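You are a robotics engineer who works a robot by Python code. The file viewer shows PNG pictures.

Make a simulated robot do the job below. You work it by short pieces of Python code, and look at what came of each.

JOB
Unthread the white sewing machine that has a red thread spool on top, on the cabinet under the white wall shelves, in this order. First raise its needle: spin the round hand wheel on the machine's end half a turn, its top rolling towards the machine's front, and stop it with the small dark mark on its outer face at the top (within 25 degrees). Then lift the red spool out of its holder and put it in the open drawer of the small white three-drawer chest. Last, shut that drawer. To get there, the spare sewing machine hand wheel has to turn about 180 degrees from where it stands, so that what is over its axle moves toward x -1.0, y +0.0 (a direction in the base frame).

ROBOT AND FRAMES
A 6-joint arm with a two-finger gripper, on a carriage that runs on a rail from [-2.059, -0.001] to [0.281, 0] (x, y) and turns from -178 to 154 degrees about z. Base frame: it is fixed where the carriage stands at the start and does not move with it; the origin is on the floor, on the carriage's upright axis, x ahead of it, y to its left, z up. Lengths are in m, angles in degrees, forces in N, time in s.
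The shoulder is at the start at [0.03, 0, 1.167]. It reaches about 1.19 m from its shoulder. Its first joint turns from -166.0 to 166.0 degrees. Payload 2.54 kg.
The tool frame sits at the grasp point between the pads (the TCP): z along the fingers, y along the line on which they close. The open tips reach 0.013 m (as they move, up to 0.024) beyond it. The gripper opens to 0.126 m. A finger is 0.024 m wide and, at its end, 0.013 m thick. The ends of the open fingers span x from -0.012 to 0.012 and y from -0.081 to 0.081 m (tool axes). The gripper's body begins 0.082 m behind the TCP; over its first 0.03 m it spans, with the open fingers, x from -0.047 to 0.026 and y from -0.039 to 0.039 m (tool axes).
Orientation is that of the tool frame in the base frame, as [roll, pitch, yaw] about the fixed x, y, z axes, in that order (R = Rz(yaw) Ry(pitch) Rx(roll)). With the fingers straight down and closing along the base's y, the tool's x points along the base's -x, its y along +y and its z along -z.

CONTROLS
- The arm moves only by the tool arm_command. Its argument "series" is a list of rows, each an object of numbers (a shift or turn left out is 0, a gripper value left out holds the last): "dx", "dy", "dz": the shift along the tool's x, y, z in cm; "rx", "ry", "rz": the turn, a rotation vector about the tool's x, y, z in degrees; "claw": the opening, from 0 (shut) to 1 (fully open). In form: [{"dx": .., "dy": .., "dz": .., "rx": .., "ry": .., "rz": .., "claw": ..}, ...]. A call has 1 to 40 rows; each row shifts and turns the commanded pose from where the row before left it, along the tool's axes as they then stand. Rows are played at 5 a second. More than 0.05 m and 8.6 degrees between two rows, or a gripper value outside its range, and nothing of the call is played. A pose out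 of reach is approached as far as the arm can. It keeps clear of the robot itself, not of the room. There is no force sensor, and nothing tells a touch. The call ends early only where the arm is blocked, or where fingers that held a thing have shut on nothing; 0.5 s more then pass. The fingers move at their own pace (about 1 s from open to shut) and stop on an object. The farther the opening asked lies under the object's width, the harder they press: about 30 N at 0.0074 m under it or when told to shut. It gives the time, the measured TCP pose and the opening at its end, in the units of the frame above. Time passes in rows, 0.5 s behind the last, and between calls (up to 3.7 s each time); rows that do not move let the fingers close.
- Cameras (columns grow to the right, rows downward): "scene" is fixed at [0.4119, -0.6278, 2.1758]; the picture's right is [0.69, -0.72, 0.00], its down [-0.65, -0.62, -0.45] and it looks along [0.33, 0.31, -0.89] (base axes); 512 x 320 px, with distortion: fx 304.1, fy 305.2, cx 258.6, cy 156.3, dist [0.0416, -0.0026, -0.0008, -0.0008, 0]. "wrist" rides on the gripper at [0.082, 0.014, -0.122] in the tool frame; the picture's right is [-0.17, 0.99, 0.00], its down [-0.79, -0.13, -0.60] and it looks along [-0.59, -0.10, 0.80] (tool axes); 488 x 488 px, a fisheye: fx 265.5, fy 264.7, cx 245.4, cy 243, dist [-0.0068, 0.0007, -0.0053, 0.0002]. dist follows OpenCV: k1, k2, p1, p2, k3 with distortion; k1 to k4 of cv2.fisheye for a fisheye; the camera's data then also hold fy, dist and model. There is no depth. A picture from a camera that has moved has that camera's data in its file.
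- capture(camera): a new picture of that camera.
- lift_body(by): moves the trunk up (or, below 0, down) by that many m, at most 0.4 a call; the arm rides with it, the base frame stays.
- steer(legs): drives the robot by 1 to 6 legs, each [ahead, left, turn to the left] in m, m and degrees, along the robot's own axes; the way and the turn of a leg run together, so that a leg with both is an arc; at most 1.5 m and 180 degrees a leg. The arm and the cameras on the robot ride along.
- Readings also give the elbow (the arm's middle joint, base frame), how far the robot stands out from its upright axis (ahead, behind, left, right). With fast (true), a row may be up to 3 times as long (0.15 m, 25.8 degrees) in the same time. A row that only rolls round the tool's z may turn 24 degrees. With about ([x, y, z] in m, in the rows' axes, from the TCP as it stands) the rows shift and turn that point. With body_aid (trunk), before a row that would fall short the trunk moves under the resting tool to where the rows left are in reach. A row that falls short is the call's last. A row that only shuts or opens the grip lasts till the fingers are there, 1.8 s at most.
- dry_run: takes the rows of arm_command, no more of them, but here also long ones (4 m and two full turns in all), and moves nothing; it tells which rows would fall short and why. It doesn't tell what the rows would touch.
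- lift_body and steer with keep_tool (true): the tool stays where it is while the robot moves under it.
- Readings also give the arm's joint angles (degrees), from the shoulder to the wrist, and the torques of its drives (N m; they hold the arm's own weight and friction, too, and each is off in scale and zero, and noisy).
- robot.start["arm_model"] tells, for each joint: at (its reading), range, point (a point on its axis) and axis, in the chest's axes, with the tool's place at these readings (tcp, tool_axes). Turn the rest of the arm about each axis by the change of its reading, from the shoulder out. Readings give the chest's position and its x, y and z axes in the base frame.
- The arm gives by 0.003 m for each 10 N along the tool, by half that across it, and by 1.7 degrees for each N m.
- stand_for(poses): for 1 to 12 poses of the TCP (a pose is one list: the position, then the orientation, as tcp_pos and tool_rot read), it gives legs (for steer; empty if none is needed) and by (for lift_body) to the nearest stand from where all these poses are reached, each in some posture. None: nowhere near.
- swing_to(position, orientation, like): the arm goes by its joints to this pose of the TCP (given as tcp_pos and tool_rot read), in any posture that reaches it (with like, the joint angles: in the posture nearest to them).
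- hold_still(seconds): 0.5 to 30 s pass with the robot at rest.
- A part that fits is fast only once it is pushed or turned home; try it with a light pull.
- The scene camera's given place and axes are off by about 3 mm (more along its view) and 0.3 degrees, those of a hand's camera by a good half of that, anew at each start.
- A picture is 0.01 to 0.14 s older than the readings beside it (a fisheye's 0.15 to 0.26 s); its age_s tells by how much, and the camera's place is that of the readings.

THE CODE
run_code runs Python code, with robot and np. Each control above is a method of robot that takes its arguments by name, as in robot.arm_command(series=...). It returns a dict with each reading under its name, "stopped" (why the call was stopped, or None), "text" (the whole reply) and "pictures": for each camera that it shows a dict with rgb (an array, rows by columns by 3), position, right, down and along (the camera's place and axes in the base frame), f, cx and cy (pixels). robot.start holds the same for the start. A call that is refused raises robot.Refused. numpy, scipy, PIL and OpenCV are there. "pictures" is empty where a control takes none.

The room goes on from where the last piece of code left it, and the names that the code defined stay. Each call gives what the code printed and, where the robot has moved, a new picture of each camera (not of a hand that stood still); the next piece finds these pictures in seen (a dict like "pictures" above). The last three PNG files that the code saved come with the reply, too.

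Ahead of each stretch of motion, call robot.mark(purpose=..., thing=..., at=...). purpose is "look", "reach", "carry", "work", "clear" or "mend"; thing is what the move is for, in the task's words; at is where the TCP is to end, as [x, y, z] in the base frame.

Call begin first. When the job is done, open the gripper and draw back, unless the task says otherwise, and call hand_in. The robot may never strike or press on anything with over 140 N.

Request:
begin()

```text
The code runs in /workdir/runs/start0.
clock: 0.0
tcp_pos: [0.2755, -0.4101, 1.3355]
tool_rot: [-180.0, -0.1, -180.0]
gripper_width: 0.1249
joint angles: [59.2, -4.3, 0.0, 95.9, 0.0, 90.0, -59.2]
joint torques: [0.56, -10.43, 0.06, -13.23, 0.08, 0.12, 0.32]
elbow: [0.0123, 0.031, 1.6134]
trunk travel left (down, up): [-0.388, 0.102]
robot x, y, heading: [0.0028, -0.0032, 0.1]
stands out: [0.512, 2.289, 0.304, 0.491]
chest position: [0.0002, -0.0004, 1.167]
chest axes: [[1.0, 0.0, 0.0], [0.0, 1.0, 0.0], [0.0, 0.0, 1.0]]
at 0 s; pictures: scene, wrist
```

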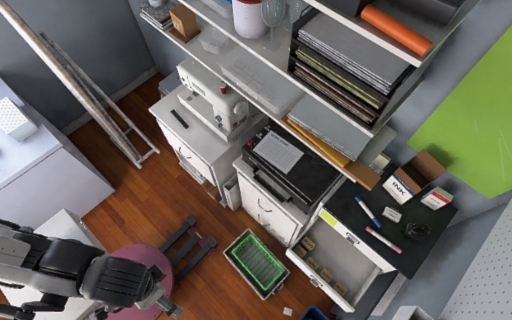

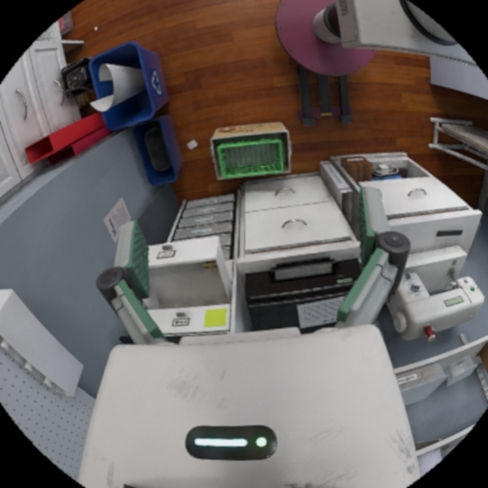

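```python
import numpy as np, cv2, json
from PIL import Image
s=robot.start
for k,v in s.items():
    if k!='pictures': print(k, v)
for c,p in s['pictures'].items():
    print(c,{k:v for k,v in p.items() if k!='rgb'})
def up(p,name,box=None,z=3):
    im=Image.fromarray(np.asarray(p['rgb']).astype(np.uint8))
    if box: im=im.crop(box)
    im=im.resize((int(im.width*z),int(im.height*z)),Image.BICUBIC); im.save(name)
up(s['pictures']['scene'],'a.png',z=3.5)
up(s['pictures']['wrist'],'b.png',z=3)
up(s['pictures']['scene'],'c.png',(150,40,280,170),z=9)
```

```text
stopped None
text clock: 0.0
tcp_pos: [0.2755, -0.4101, 1.3355]
tool_rot: [-180.0, -0.1, -180.0]
gripper_width: 0.1249
joint angles: [59.2, -4.3, 0.0, 95.9, 0.0, 90.0, -59.2]
joint torques: [0.56, -10.43, 0.06, -13.23, 0.08, 0.12, 0.32]
elbow: [0.0123, 0.031, 1.6134]
trunk travel left (down, up): [-0.388, 0.102]
robot x, y, heading: [0.0028, -0.0032, 0.1]
stands out: [0.512, 2.289, 0.304, 0.491]
chest position: [0.0002, -0.0004, 1.167]
chest axes: [[1.0, 0.0, 0.0], [0.0, 1.0, 0.0], [0.0, 0.0, 1.0]]
clock 0.0
tcp_pos [0.2755, -0.4101, 1.3355]
tool_rot [-180.0, -0.1, -180.0]
gripper_width 0.1249
joint angles [59.2, -4.3, 0.0, 95.9, 0.0, 90.0, -59.2]
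joint torques [0.56, -10.43, 0.06, -13.23, 0.08, 0.12, 0.32]
elbow [0.0123, 0.031, 1.6134]
trunk travel left (down, up) [-0.388, 0.102]
robot x, y, heading [0.0028, -0.0032, 0.1]
stands out [0.512, 2.289, 0.304, 0.491]
chest position [0.0002, -0.0004, 1.167]
chest axes [[1.0, 0.0, 0.0], [0.0, 1.0, 0.0], [0.0, 0.0, 1.0]]
arm_model {'at': [59.15, -4.3, 0.0, 95.9, 0.0, 90.0, -59.16], 'range': [[-164.0, 164.0], [-52.0, 84.0], [0.0, 0.0], [28.0, 167.0], [-164.0, 164.0], [-115.0, 115.0], [-172.0, 172.0]], 'point': [[0.03, 0.0, -0.178], [0.03, 0.0, 0.0], [0.0248, 0.0086, 0.1338], [0.0128, 0.0288, 0.4459], [0.2234, -0.3237, 0.4035], [0.2746, -0.4096, 0.4035], [0.2746, -0.4096, 0.3385]], 'axis': [[0.0, 0.0, -1.0], [0.0, 0.0, 0.0], [0.0, 0.0, 0.0], [0.0, 0.0, 0.0], [0.5128, -0.8585, 0.0], [0.8585, 0.5128, 0.0], [0.0, 0.0, -1.0]], 'slides': [False, False, False, False, False, False, False], 'tcp': [0.2746, -0.4096, 0.1678], 'tool_axes': [[-1.0, -0.0001, 0.0], [-0.0001, 1.0, 0.0], [0.0, 0.0, -1.0]]}
scene {'position': array([ 0.4119, -0.6278,  2.1758]), 'right': array([ 0.689 , -0.7247,  0.    ]), 'down': array([-0.6477, -0.6157, -0.4488]), 'along': array([ 0.3252,  0.3092, -0.8936]), 'f': 304.1, 'cx': 258.6, 'cy': 156.3, 'fy': 305.2, 'dist': array([ 0.0416, -0.0026, -0.0008, -0.0008,  0.    ]), 'model': 'radial', 'age_s': 0.039}
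wrist {'position': array([ 0.191 , -0.3962,  1.4569]), 'right': array([ 0.1656,  0.9862, -0.0015]), 'down': array([ 0.7905, -0.1319,  0.598 ]), 'along': array([ 0.5896, -0.1002, -0.8015]), 'f': 265.5, 'cx': 245.4, 'cy': 243.0, 'fy': 264.7, 'dist': array([-0.0068,  0.0007, -0.0053,  0.0002]), 'model': 'fisheye', 'age_s': 0.257}
at 0 s; pictures: a.png, b.png, c.png
```

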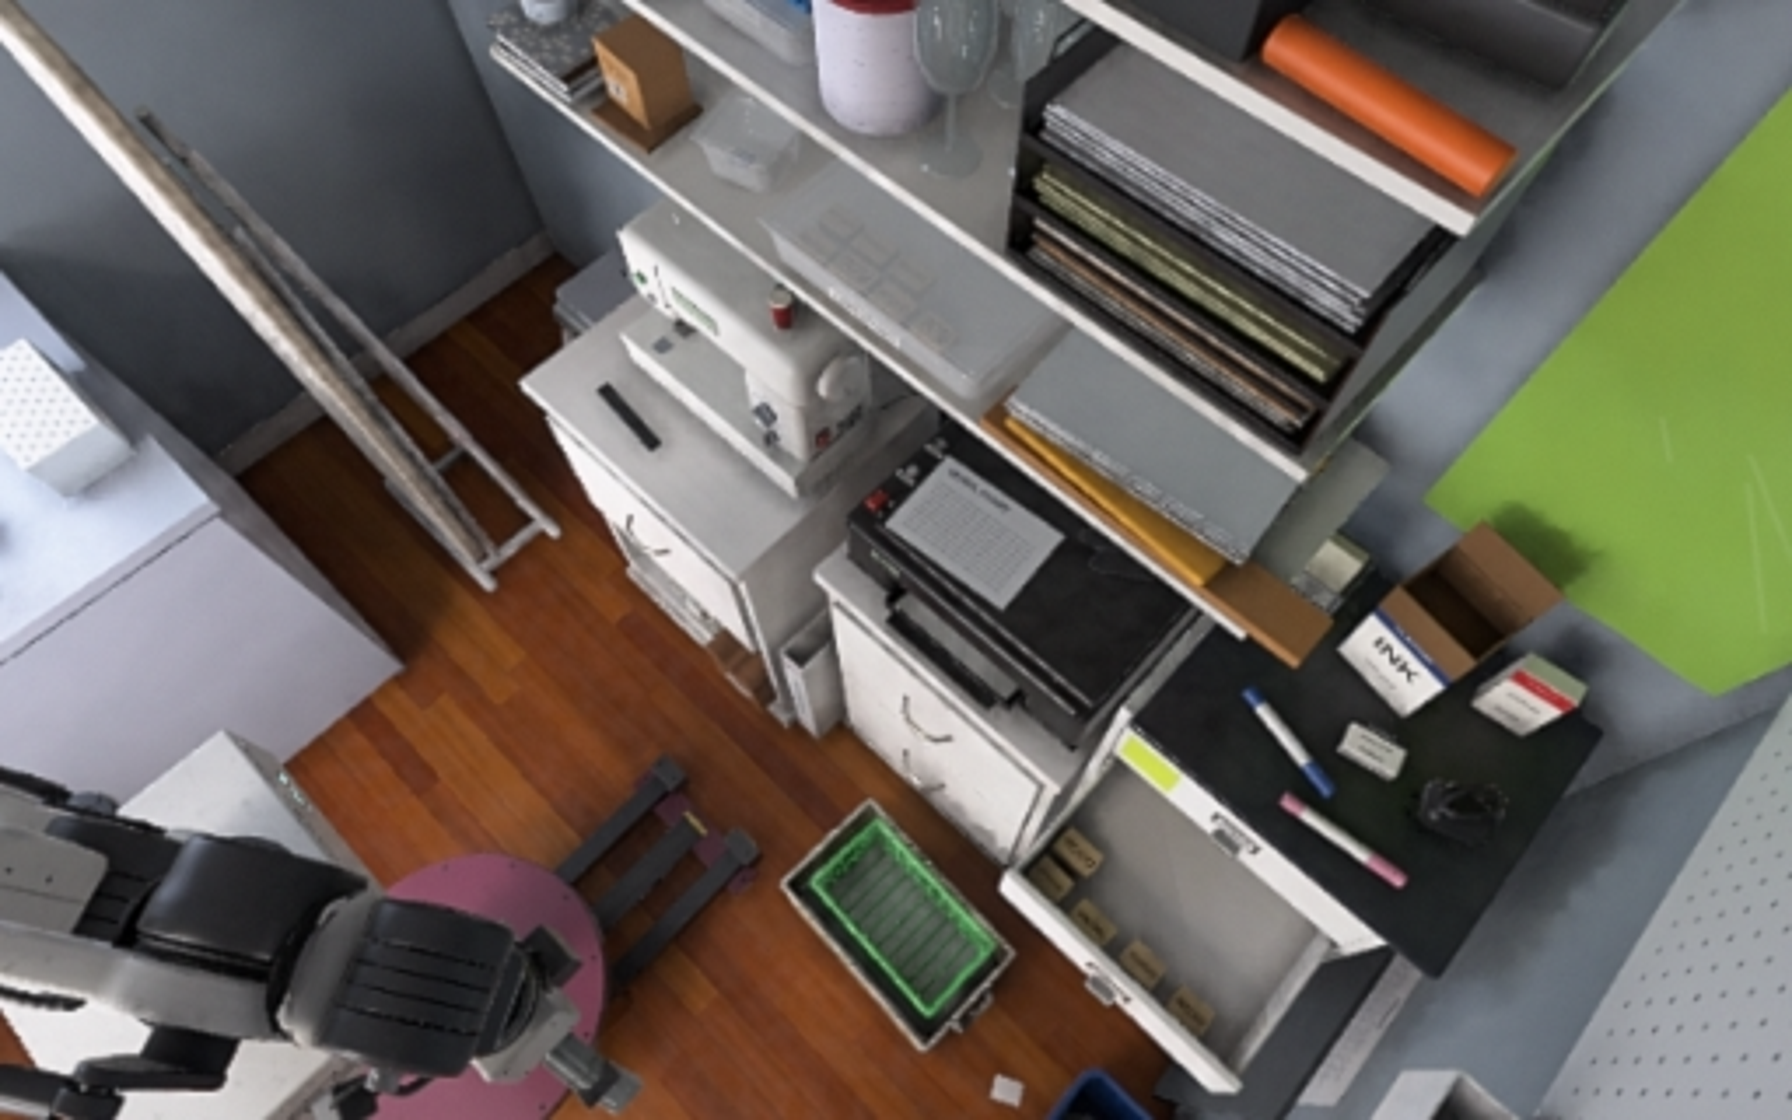

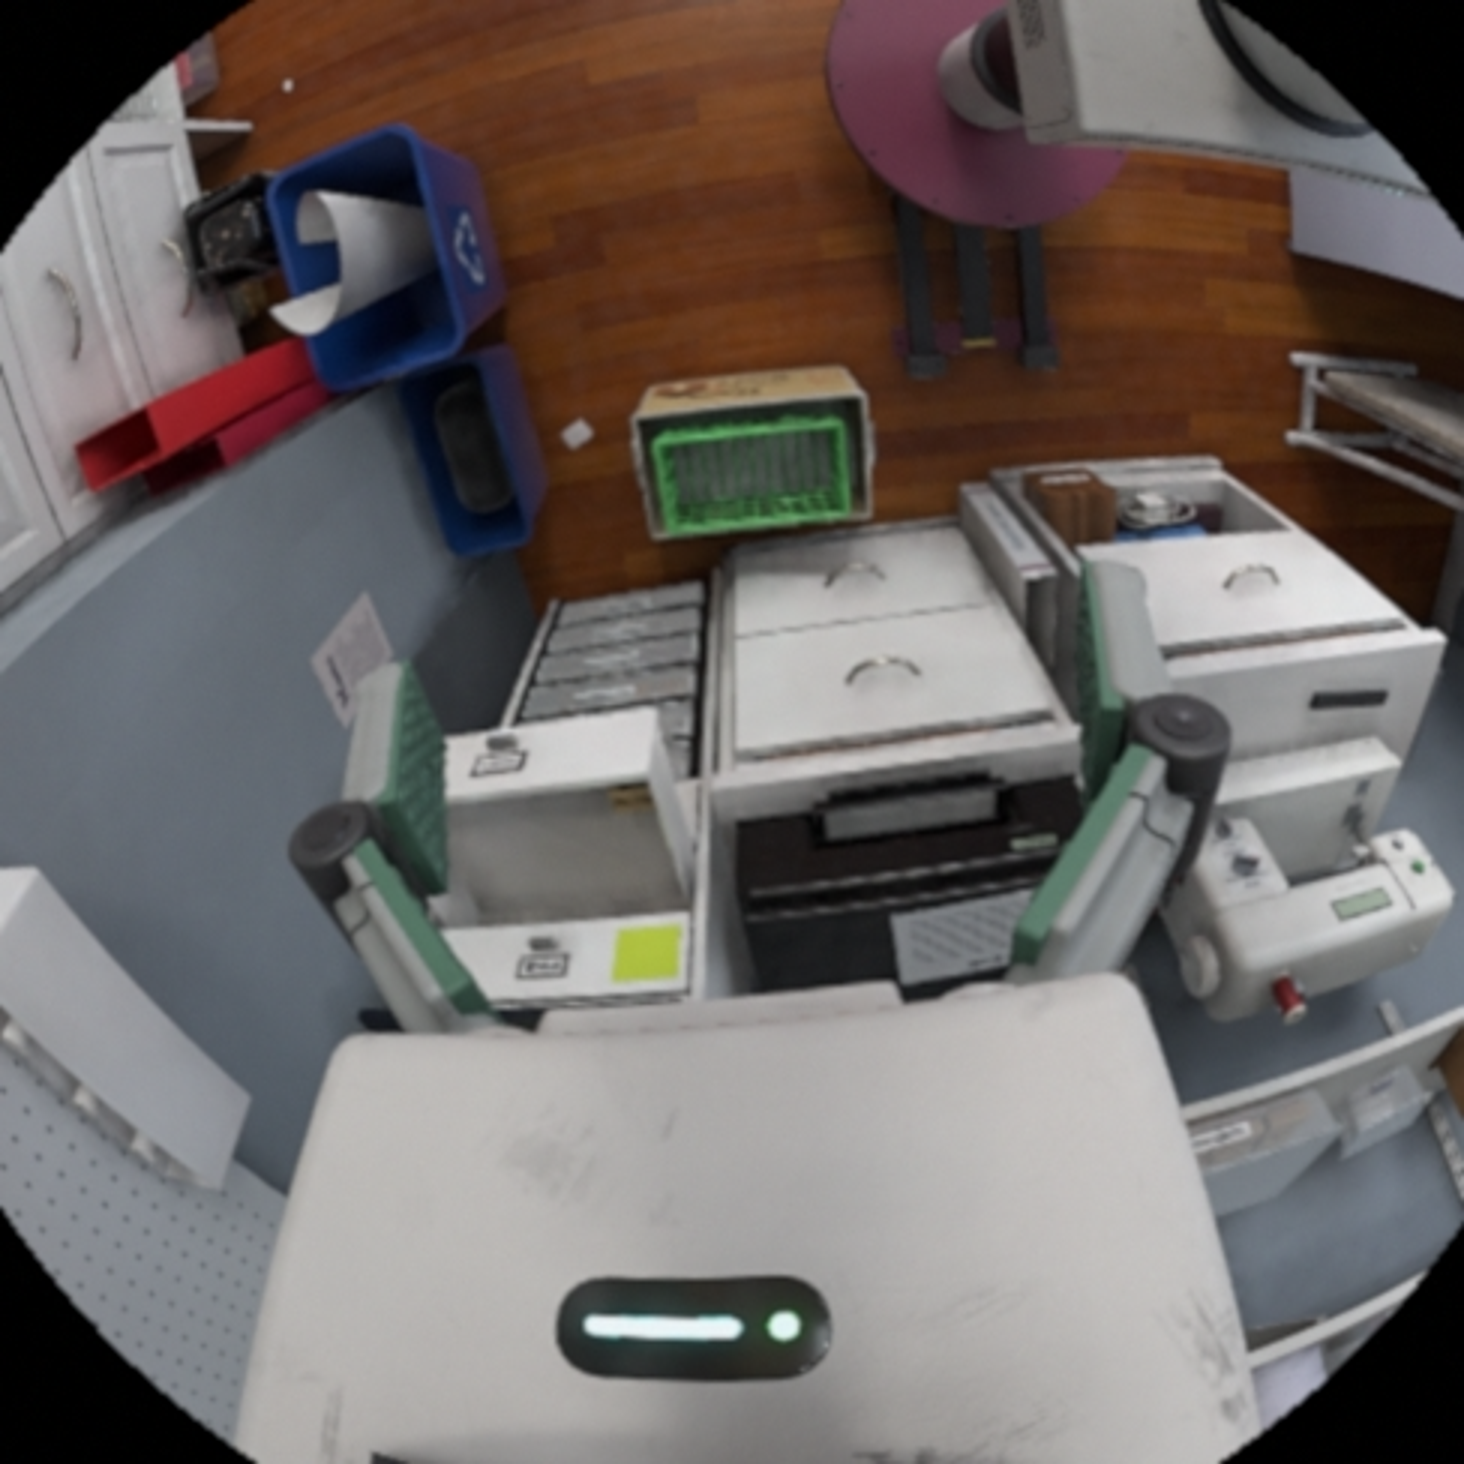

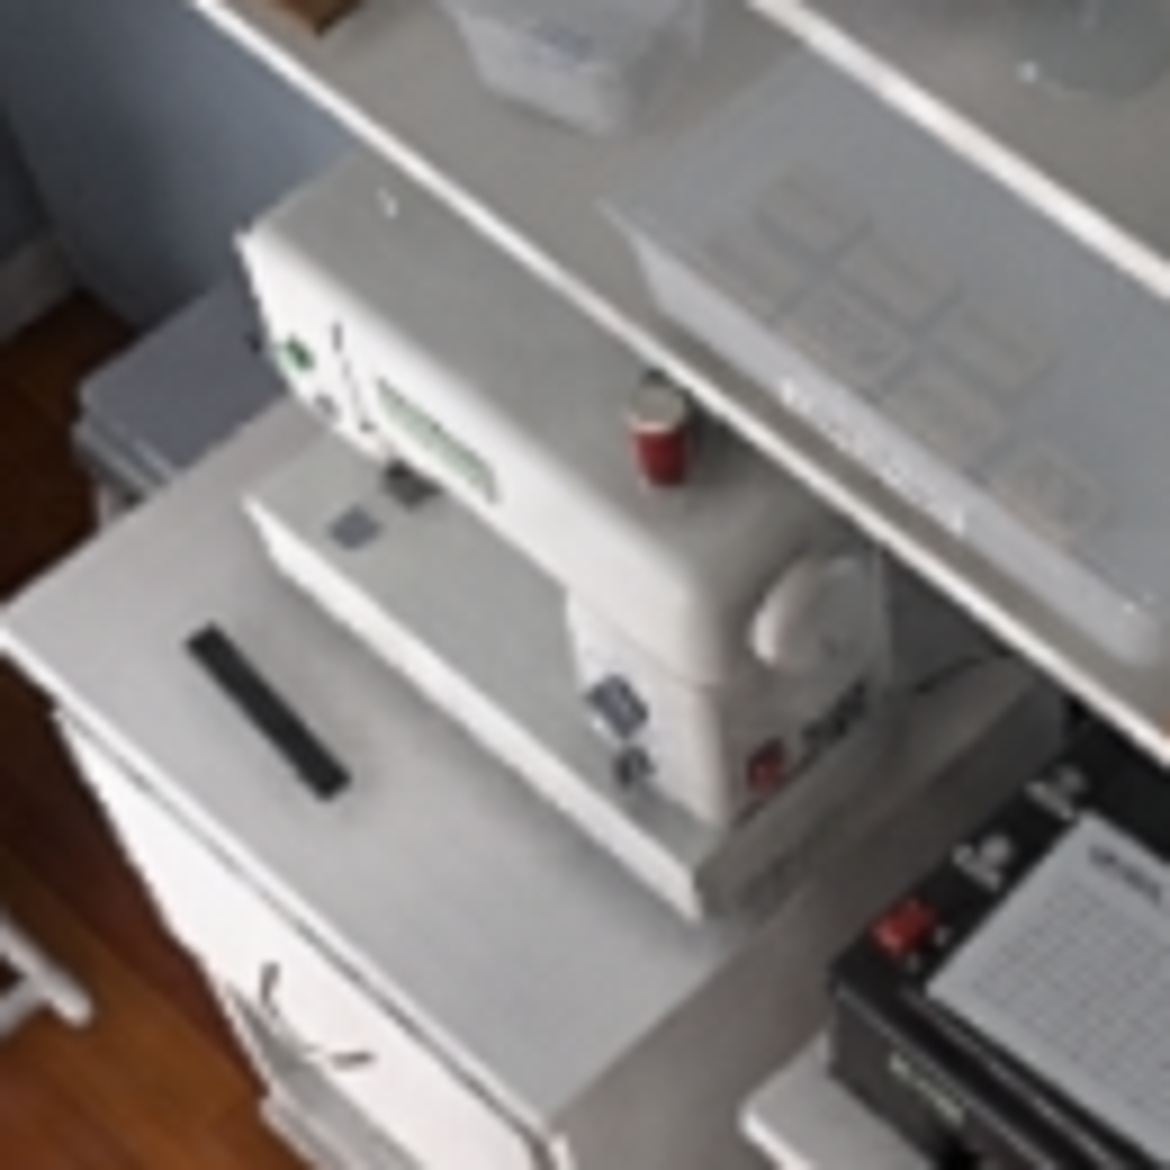

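```python
from scipy.spatial.transform import Rotation as Rot
def avg(cam,n=6):
    ps=[robot.capture(camera=cam)['pictures'][cam] for _ in range(n)]
    p=dict(ps[-1]); p['rgb']=np.mean([q['rgb'].astype(float) for q in ps],0); return p
def K(p): return np.array([[p['f'],0,p['cx']],[0,p['fy'],p['cy']],[0,0,1.]])
def Rc(p): return np.stack([p['right'],p['down'],p['along']],1)
def ray(p,uv):
    a=np.array(uv,float).reshape(1,1,2)
    if p['model']=='fisheye':
        x=(uv[0]-p['cx'])/p['f']; y=(uv[1]-p['cy'])/p['fy']; td=np.hypot(x,y); t=td; k=p['dist']
        for _ in range(20): t=td/(1+k[0]*t**2+k[1]*t**4+k[2]*t**6+k[3]*t**8)
        d=np.array([x/td*np.sin(t),y/td*np.sin(t),np.cos(t)])
    else:
        n=cv2.undistortPoints(a,K(p),np.array(p['dist'])).ravel(); d=np.array([n[0],n[1],1.])
    d=Rc(p)@d; return np.array(p['position']),d/np.linalg.norm(d)
def proj(p,P):
    P=np.atleast_2d(P); c=(P-p['position'])@Rc(p)
    if p['model']=='fisheye':
        r=np.hypot(c[:,0],c[:,1]); t=np.arctan2(r,c[:,2]); k=p['dist']; td=t*(1+k[0]*t**2+k[1]*t**4+k[2]*t**6+k[3]*t**8)
        return np.stack([p['cx']+p['f']*td*c[:,0]/r,p['cy']+p['fy']*td*c[:,1]/r],1)
    return cv2.projectPoints(c.reshape(-1,1,3),np.zeros(3),np.zeros(3),K(p),np.array(p['dist']))[0].reshape(-1,2)
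def tri(*obs):
    A=np.zeros((3,3));b=np.zeros(3);rs=[ray(p,uv) for p,uv in obs]
    for o,d in rs:
        M=np.eye(3)-np.outer(d,d);A+=M;b+=M@o
    X=np.linalg.solve(A,b)
    return X.round(4),[round(float(np.linalg.norm(np.cross(X-o,d))),4) for o,d in rs]
def plane(p,uv,ax,val):
    o,d=ray(p,uv); return (o+d*(val-o[ax])/d[ax]).round(4)
from PIL import ImageDraw
def view(p,name,box,z,pts=None,gain=None,step=10):
    a=np.asarray(p['rgb']).astype(float)
    if gain: a=(a-gain[0])/(gain[1]-gain[0])*255
    im=Image.fromarray(a.clip(0,255).astype(np.uint8)).crop(box); im=im.resize((int(im.width*z),int(im.height*z)),Image.BICUBIC)
    d=ImageDraw.Draw(im)
    for u in range(-(-box[0]//step)*step,box[2],step):
        x=(u-box[0]+.5)*z; d.line([x,0,x,8],fill=(255,255,0)); d.text((x+2,8),str(u),fill=(255,255,0))
    for v in range(-(-box[1]//step)*step,box[3],step):
        y=(v-box[1]+.5)*z; d.line([0,y,8,y],fill=(255,255,0)); d.text((10,y-5),str(v),fill=(255,255,0))
    if pts is not None:
        for u,v in proj(p,np.array(pts)):
            x=(u-box[0]+.5)*z;y=(v-box[1]+.5)*z; d.ellipse([x-1.5,y-1.5,x+1.5,y+1.5],fill=(0,255,255))
    im.save(name)
S0=avg('scene');W0=avg('wrist')
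view(S0,'a.png',(200,70,270,150),14)
view(W0,'b.png',(380,240,488,350),11)
```

```text
at 0 s; pictures: a.png, b.png
```

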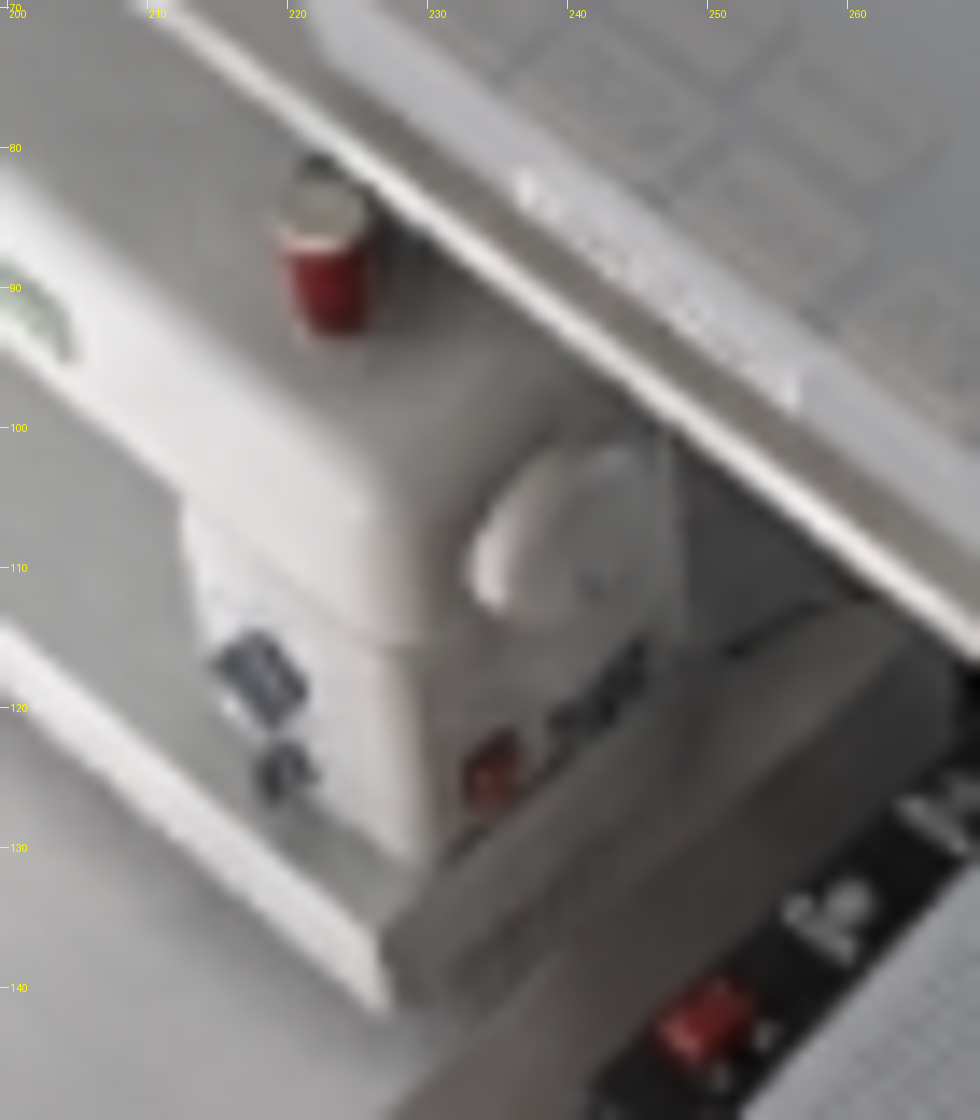

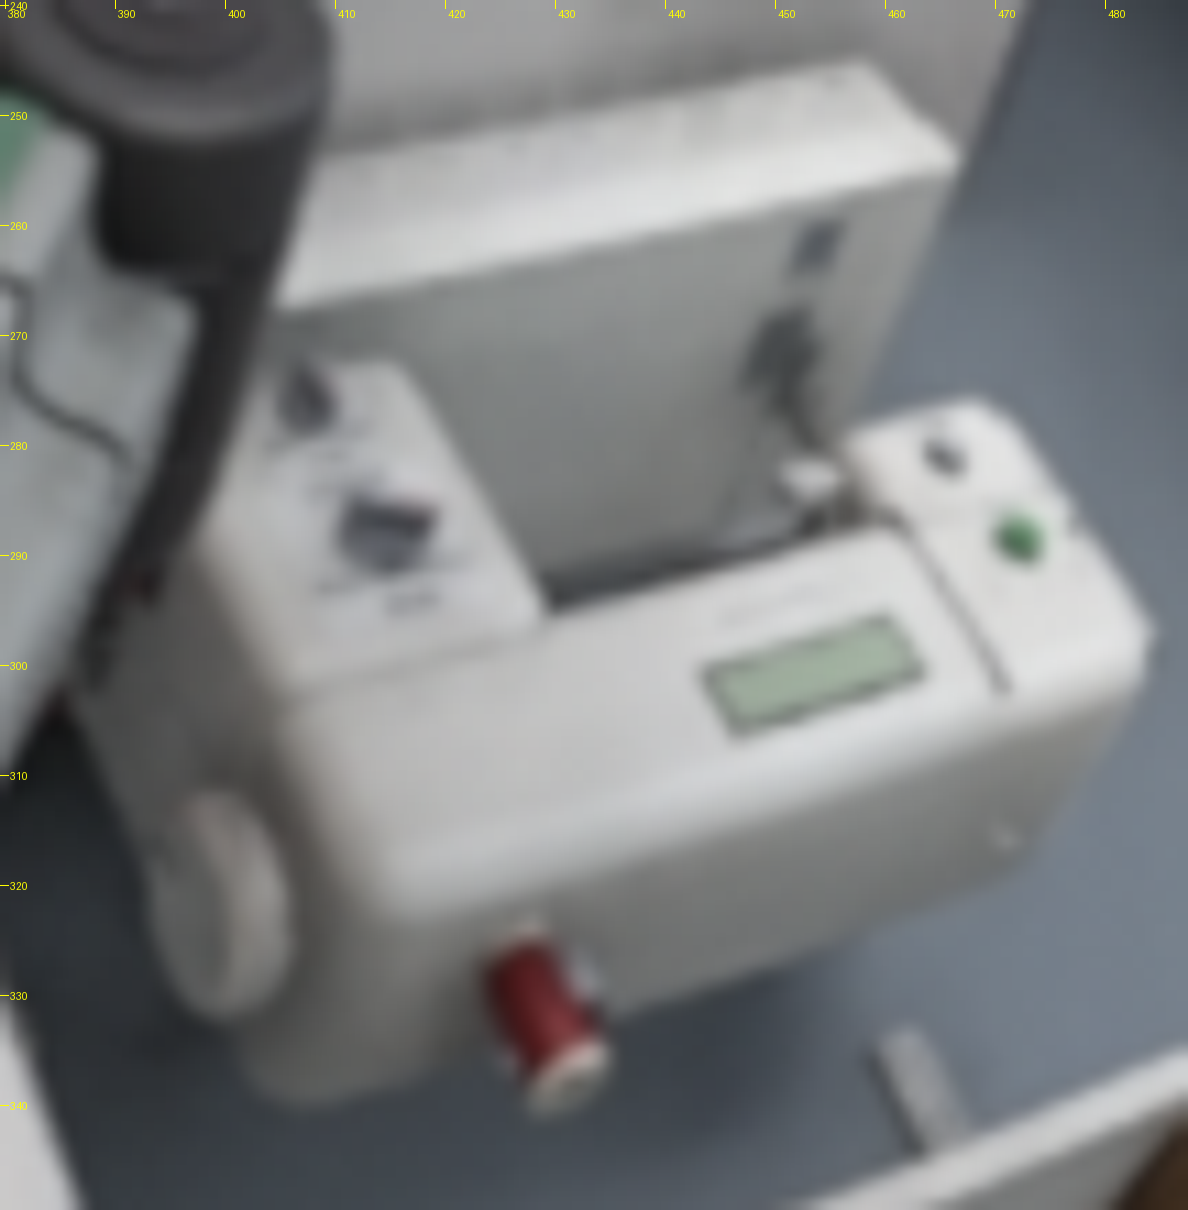

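```python
print('spool top',tri((S0,(222.5,84.5)),(W0,(431.5,337.8))))
print('wheel face',tri((S0,(241.3,107.8)),(W0,(396.5,323))))
print('green btn',tri((S0,(182.3,78.8)),(W0,(472,288.5))))
print('bed corner',tri((S0,(177,95)),(W0,(466.5,254))))
print('cab corner',tri((S0,(148.3,109)),(W0,(481,211.5))))
print('cab2 corner',tri((S0,(232.3,163.3)),(W0,(358.5,243))))
print('note',tri((S0,(328.3,217.5)),(W0,(215.5,317.3))))
view(S0,'a.png',(270,170,430,320),7.5)
view(W0,'b.png',(130,220,260,350),9)
view(W0,'c.png',(230,230,488,488),5)
```

```text
spool top (array([0.9564, 0.1114, 1.0912]), [0.0023, 0.0023])
wheel face (array([0.9753, 0.0165, 0.9848]), [0.0041, 0.0041])
green btn (array([0.9012, 0.3616, 0.9741]), [0.0039, 0.0039])
bed corner (array([0.8699, 0.4274, 0.8174]), [0.0016, 0.0016])
cab corner (array([0.7217, 0.5329, 0.7341]), [0.0015, 0.0015])
cab2 corner (array([ 0.8211, -0.0556,  0.6998]), [0.0112, 0.0112])
note (array([ 0.8561, -0.6042,  0.9356]), [0.0025, 0.0025])
at 0 s; pictures: a.png, b.png, c.png
```

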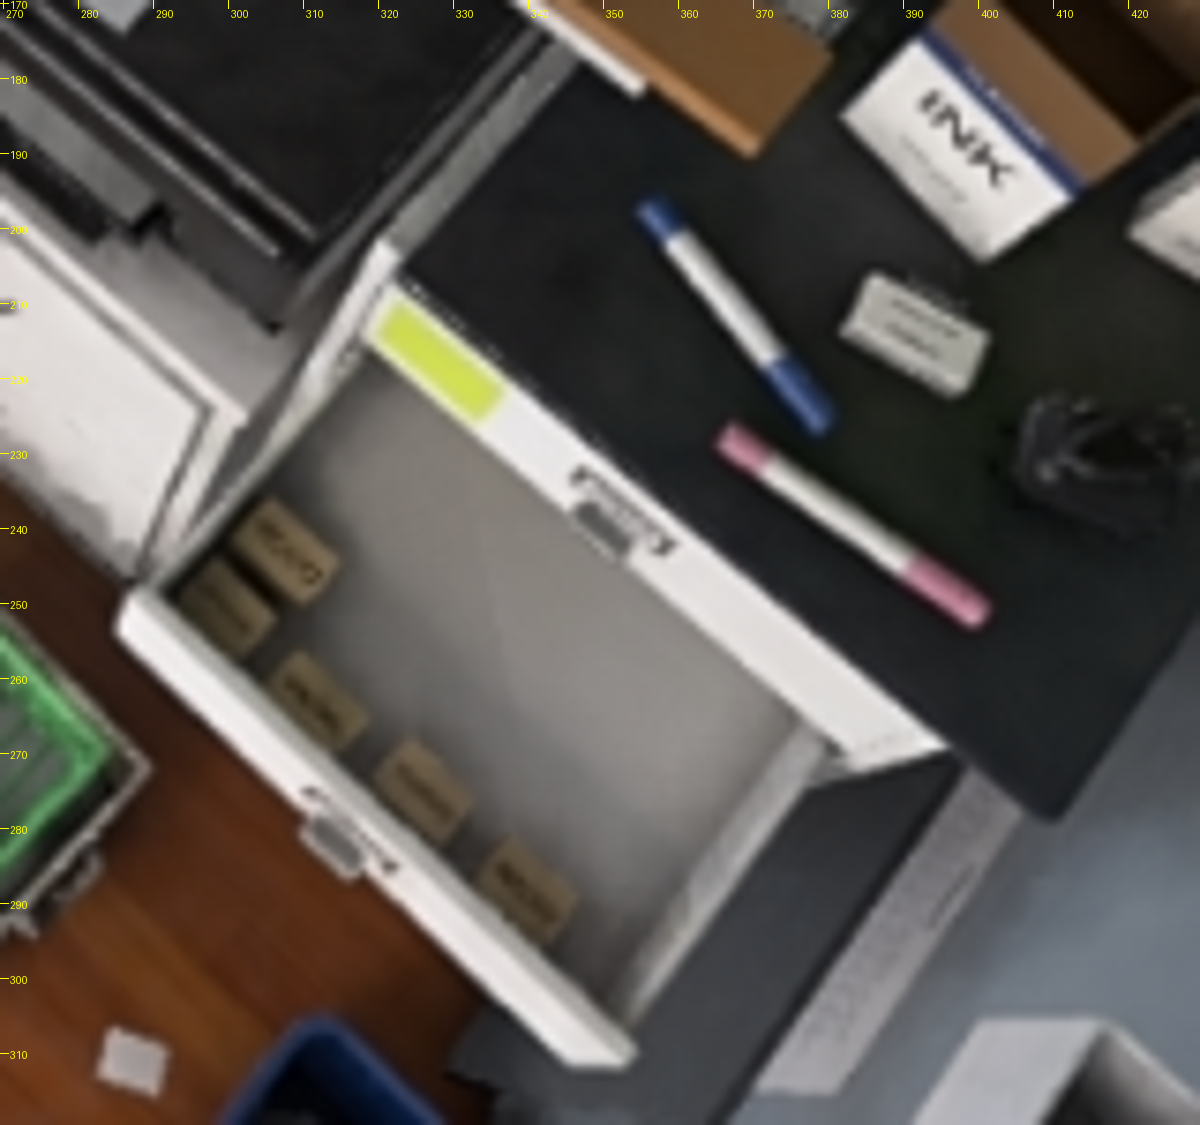

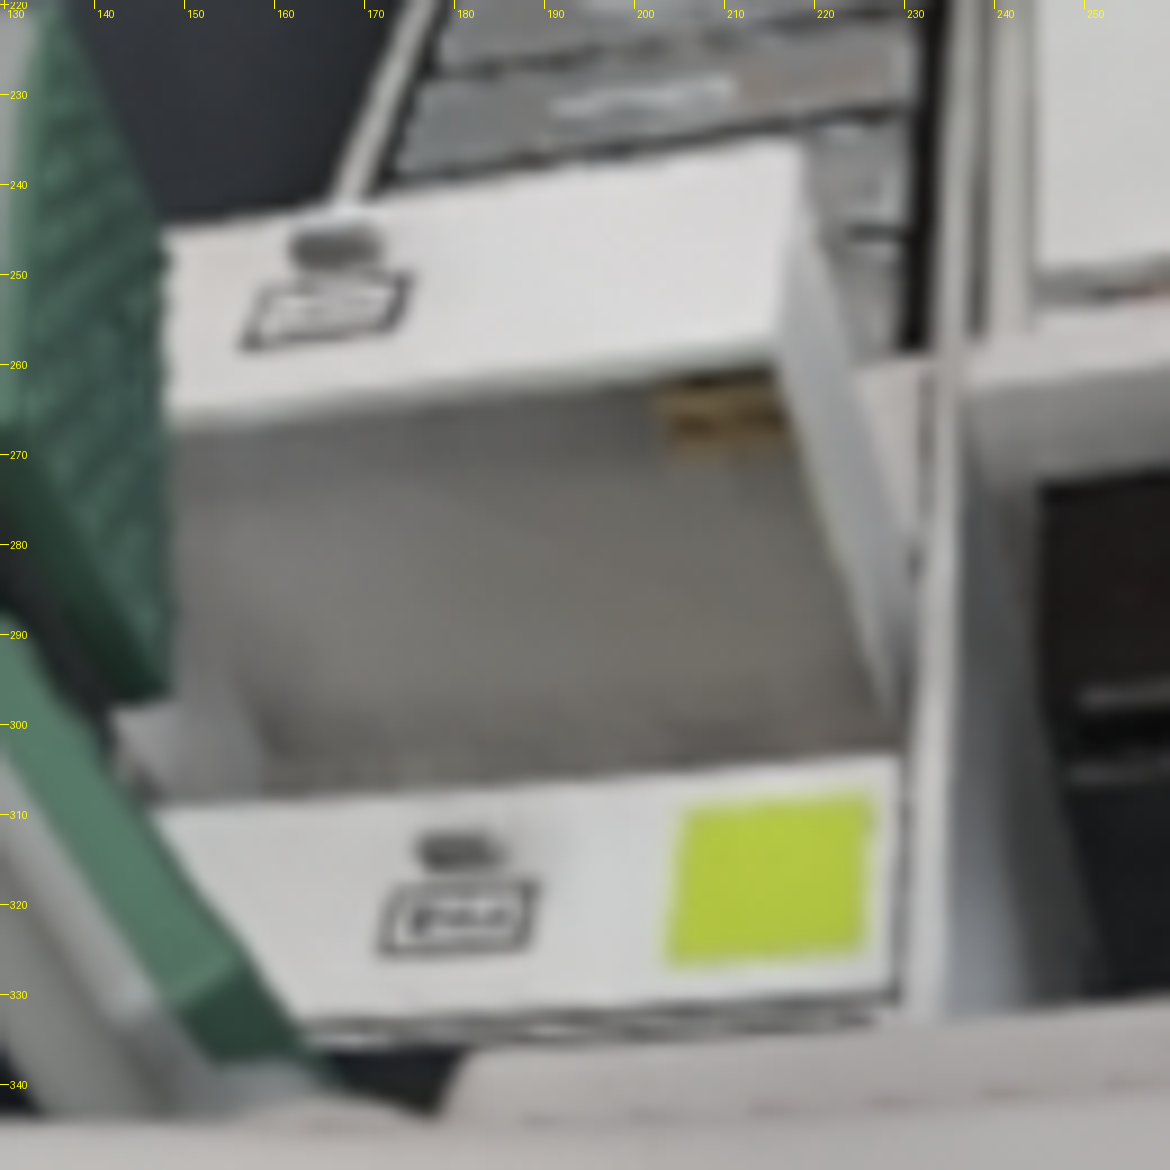

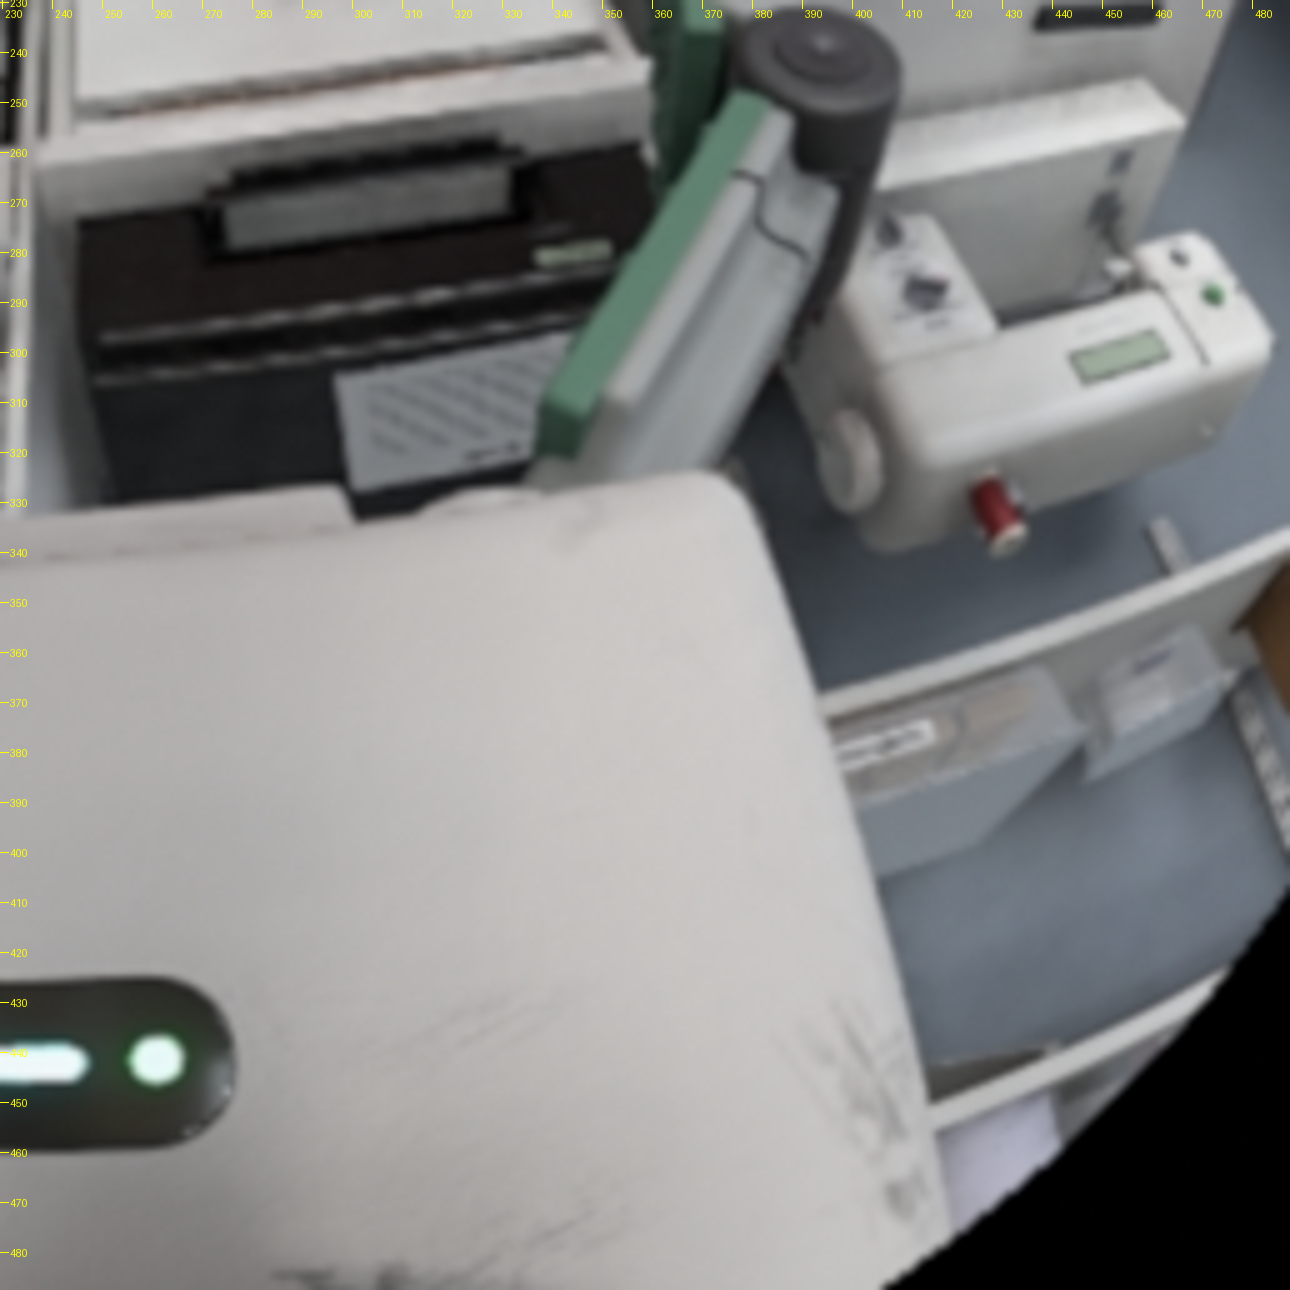

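```python
def yline(o1,o2):
    a,d=ray(*o1);b,e=ray(*o2)
    t=np.linalg.solve(np.array([[d[0],-e[0]],[d[2],-e[2]]]),(b-a)[[0,2]]); return (a+t[0]*d).round(3),(b+t[1]*e).round(3)
print('shelf1',yline((S0,(230,85.5)),(W0,(400,368))), yline((S0,(172,44)),(W0,(480,340))))
print('shelf2',yline((S0,(257,55)),(W0,(430,446))))
print('paper corner',tri((S0,(286.2,173.5)),(W0,(296.5,304.5))),tri((S0,(303.5,152.5)),(W0,(300,327.5))))
print('drawer top corner',tri((S0,(286,249.5)),(W0,(215.5,257.5))))
print('drawer handle',tri((S0,(314,282)),(W0,(166.5,247))))
print('top handle',tri((S0,(350,240)),(W0,(180.5,314))))
print('stamp',tri((S0,(305.5,236)),(W0,(218,270))),tri((S0,(315,244)),(W0,(203,270.5))))
print('top dr corner',tri((S0,(322.5,207)),(W0,(228.5,330))))
for uv in [(248,143),(242,147),(259,135),(267,127)]: print(plane(S0,uv,2,0.86))
for uv in [(355,181),(370,190),(281,118),(141,16)]: print(plane(S0,uv,2,1.26))
# wheel outline
C=np.array([0.975,0.017,0.985]);an=np.radians(np.arange(0,360,15))
pts=[C+[0.04*np.cos(a),dy,0.04*np.sin(a)] for a in an for dy in (0,0.02)]
view(S0,'a.png',(220,90,260,130),24,pts,gain=(50,180))
view(W0,'b.png',(380,300,420,340),24,pts,gain=(30,180))
```

```text
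shelf1 (array([0.933, 0.031, 1.174]), array([ 0.933, -0.056,  1.174])) (array([0.91 , 0.373, 1.185]), array([0.91 , 0.262, 1.185]))
shelf2 (array([ 0.938, -0.121,  1.444]), array([ 0.938, -0.03 ,  1.444]))
paper corner (array([ 0.9073, -0.3364,  0.8775]), [0.0035, 0.0035]) (array([ 1.044 , -0.3264,  0.883 ]), [0.0041, 0.0041])
drawer top corner (array([ 0.6492, -0.5581,  0.8849]), [0.0015, 0.0015])
drawer handle (array([ 0.6441, -0.7242,  0.8096]), [0.0037, 0.0037])
top handle (array([ 0.8483, -0.7246,  0.9183]), [0.0042, 0.0042])
stamp (array([ 0.7642, -0.5812,  0.811 ]), [0.0045, 0.0045]) (array([ 0.7677, -0.6341,  0.8019]), [0.0059, 0.0059])
top dr corner (array([ 0.8557, -0.5606,  0.9896]), [0.0005, 0.0005])
[ 0.9078 -0.0839  0.86  ]
[ 0.8715 -0.0783  0.86  ]
[ 0.9785 -0.0919  0.86  ]
[ 1.0406 -0.089   0.86  ]
[ 0.8951 -0.5977  1.26  ]
[ 0.9025 -0.6498  1.26  ]
[ 0.9118 -0.2636  1.26  ]
[0.8841 0.5173 1.26  ]
at 0 s; pictures: a.png, b.png
```

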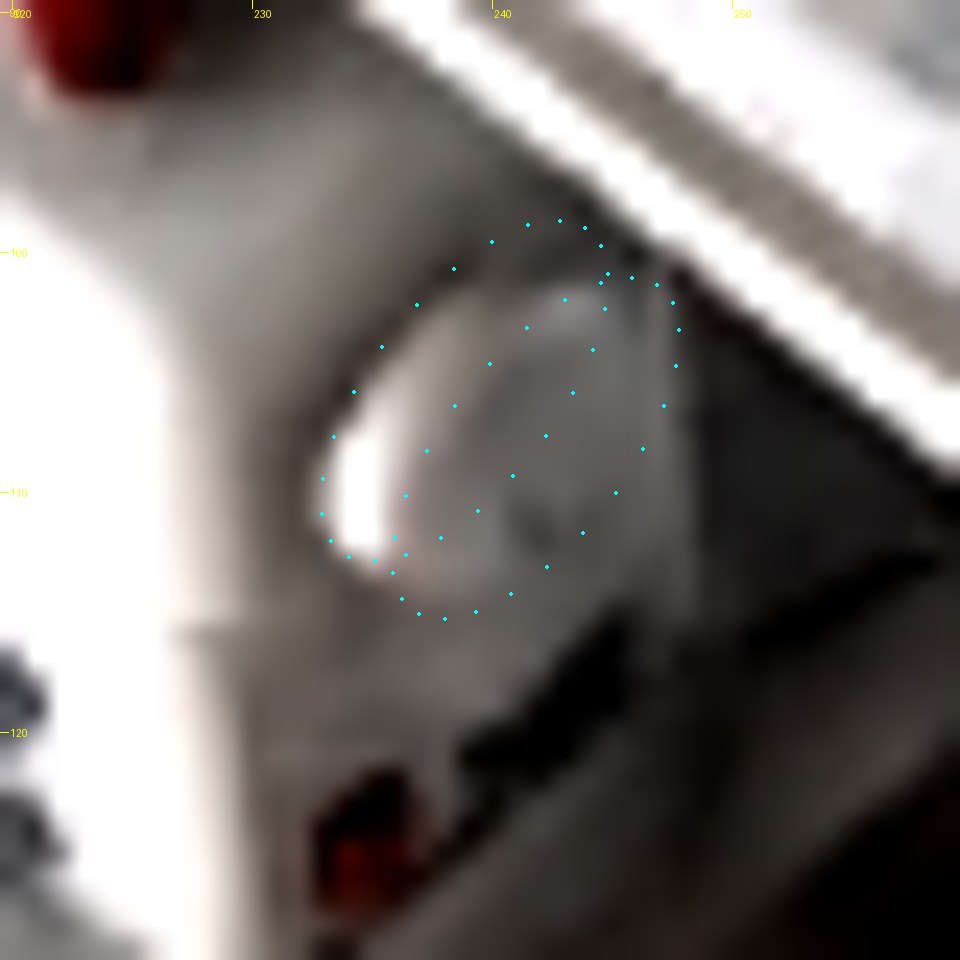

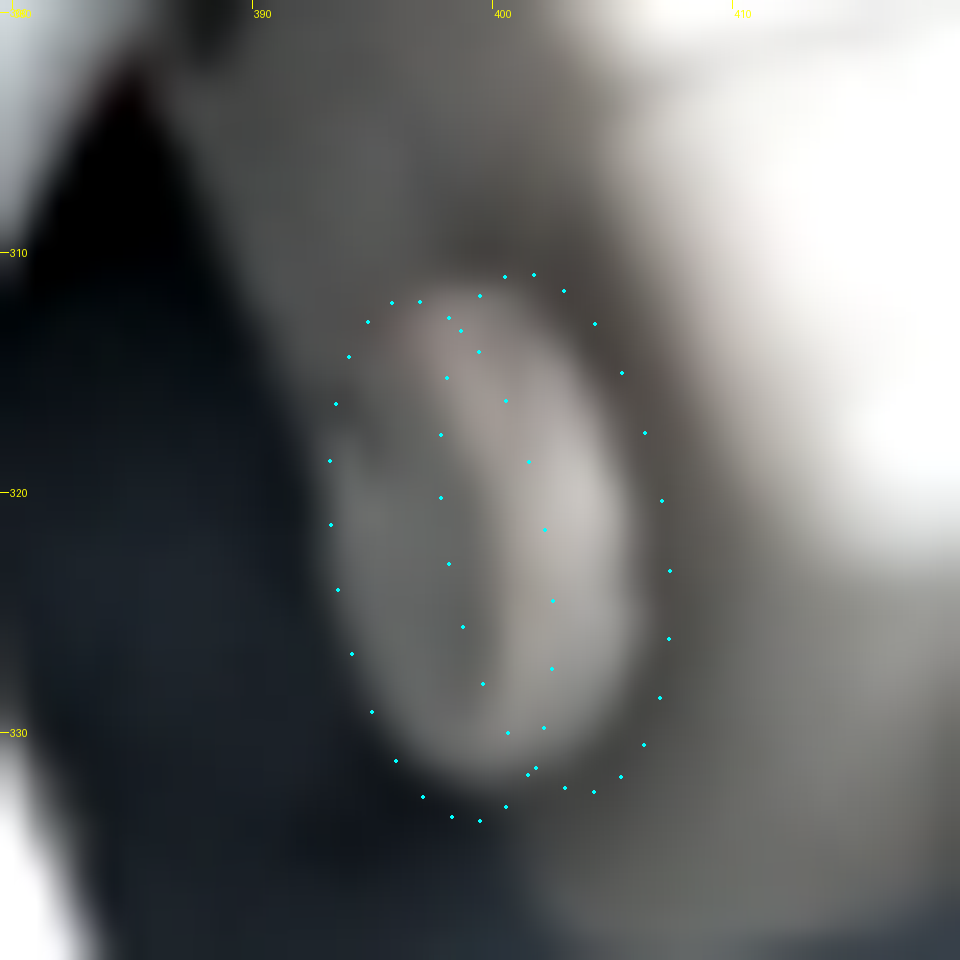

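```python
am=s['arm_model'];ch=np.array(s['chest position'])
P=[np.array(p)+ch for p in am['point']]+[np.array(am['tcp'])+ch]
print(proj(S0,np.array(P)).round(1))
pts=list(P)
for c in (P[4],P[5]):
    pts+= [c+[0.05*np.cos(a),0.05*np.sin(a),0] for a in an]
view(S0,'a.png',(0,200,200,320),7,pts)
def Rof(r): return Rot.from_euler('xyz',r,degrees=True).as_matrix()
def eul(R): return Rot.from_matrix(R).as_euler('xyz',degrees=True).round(2).tolist()
def Rax(a,deg): return Rot.from_rotvec(np.radians(deg)*np.array(a,float)).as_matrix()
R00=np.array([[0,0,1],[0,1,0],[-1,0,0.]])
def ik(p,R,sh,sign=1):
    w=np.array(p)-R[:,2]*0.2357-sh; h=np.degrees(np.arctan2(w[1],w[0])); r=np.hypot(w[0],w[1])-0.1; d=np.hypot(r,w[2]); a=np.arctan2(r,w[2])
    L1,L2=0.4472,0.4128
    q2=a-np.arccos((L1**2+d*d-L2**2)/(2*L1*d)); q4=a+np.arccos((L2**2+d*d-L1**2)/(2*L2*d))
    M=Rax([0,0,1],-h)@R@R00.T; e=Rot.from_matrix(M).as_euler('XYX',degrees=True)
    if sign<0: e=np.array([(e[0]+360)%360-180,-e[1],(e[2]+360)%360-180])
    return np.array([-h,np.degrees(q2),0,np.degrees(q4),*e]).round(1)
print(ik(s['tcp_pos'],Rof(s['tool_rot']),np.array([0.03,0,1.167])))
Rw0=np.array([[1,0,0],[0,0,1],[0,-1,0.]])
def Rw(a): return Rw0@Rax([0,0,1],-a)
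sh=np.array([0.23,0,1.167])
for p,R in [([0.97,-0.05,0.985],Rw(15)),([0.97,0.015,0.985],Rw(15)),([0.97,0.015,0.985],Rw(195)),([0.95,0.11,1.07],Rax([0,1,0],15)@R00),([0.76,-0.73,0.81],Rax([0,1,0],90)@R00),([0.84,-0.72,0.85],Rax([0,1,0],45)@R00)]:
    print(ik(p,R,sh),ik(p,R,sh-[0,0,.15]),eul(R))
```

```text
[[  61.2  264.7]
 [  27.8  257.3]
 [  -9.6  249.2]
 [-164.   216.3]
 [  69.2  268.4]
 [ 120.4  280.6]
 [ 133.4  283.4]
 [ 158.3  288.7]]
[ 59.1  -4.2   0.   95.8  -0.1  90.1 -59.1]
[ 21.1  72.7   0.  139.8  90.  111.1 165. ] [ 21.1  58.1   0.  130.6  90.  111.1 165. ] [-90.0, -15.0, 0.0]
[ 16.6  70.9   0.  142.8  90.  106.6 165. ] [ 16.6  56.    0.  133.1  90.  106.6 165. ] [-90.0, -15.0, 0.0]
[ 16.6  70.9   0.  142.8  90.  106.6 -15. ] [ 16.6  56.    0.  133.1  90.  106.6 -15. ] [90.0, 15.0, 180.0]
[-12.6  37.5   0.  161.3 -39.1  19.5  40.8] [-12.6  17.5   0.  139.2 -39.1  19.5  40.8] [180.0, 75.0, 180.0]
[ 54.   80.    0.  118.8   0.   90.  -54. ] [ 54.   67.8   0.  109.9   0.   90.  -54. ] [180.0, 0.0, 180.0]
[ 58.4  74.8   0.  130.5  40.4  68.2 -66.5] [ 58.4  61.4   0.  121.3  40.4  68.2 -66.5] [180.0, 45.0, 180.0]
at 0 s; pictures: a.png
```

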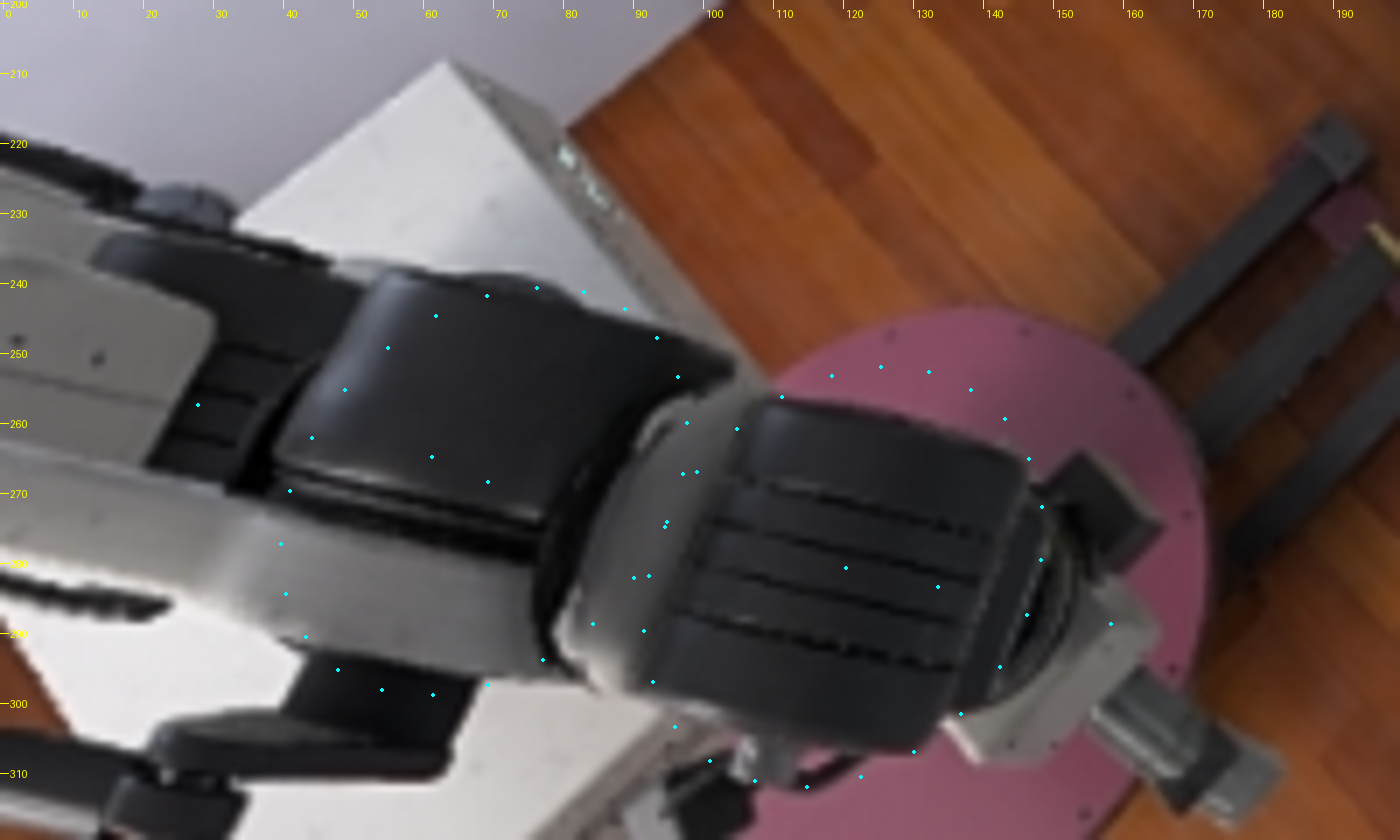

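```python
robot.mark(purpose='reach',thing='sewing machine hand wheel',at=[0.97,0.015,0.985])
r=robot.steer(legs=[[0.2,0,0]]);print(r['text'])
r=robot.lift_body(by=-0.15);print(r['text'])
```

```text
clock: 1.9
tcp_pos: [0.4763, -0.4116, 1.3355]
tool_rot: [180.0, 0.0, 179.7]
gripper_width: 0.1246
joint angles: [59.2, -4.3, 0.0, 95.9, 0.0, 90.0, -59.2]
joint torques: [0.7, -10.11, 1.28, -14.22, -0.05, 0.28, 0.3]
elbow: [0.2166, 0.0274, 1.6145]
trunk travel left (down, up): [-0.388, 0.102]
robot x, y, heading: [0.2015, 0.0034, -0.3]
stands out: [0.327, 2.492, 0.304, 0.491]
chest position: [0.2024, 0.0004, 1.1669]
chest axes: [[1.0, -0.0052, -0.0001], [0.0052, 1.0, 0.0002], [0.0001, -0.0002, 1.0]]
clock: 4.3
tcp_pos: [0.4751, -0.4102, 1.1865]
tool_rot: [180.0, 0.0, 179.7]
gripper_width: 0.1249
joint angles: [59.2, -4.3, 0.0, 95.9, 0.0, 90.0, -59.2]
joint torques: [0.7, -10.0, 0.89, -13.2, -0.02, 0.06, 0.36]
elbow: [0.215, 0.03, 1.4631]
trunk travel left (down, up): [-0.238, 0.252]
robot x, y, heading: [0.2023, -0.0001, -0.2]
stands out: [0.326, 2.493, 0.304, 0.491]
chest position: [0.2036, 0.0008, 1.0181]
chest axes: [[1.0, -0.0052, 0.0], [0.0052, 1.0, 0.0], [0.0, 0.0, 1.0]]
at 4 s; pictures: scene, wrist
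```

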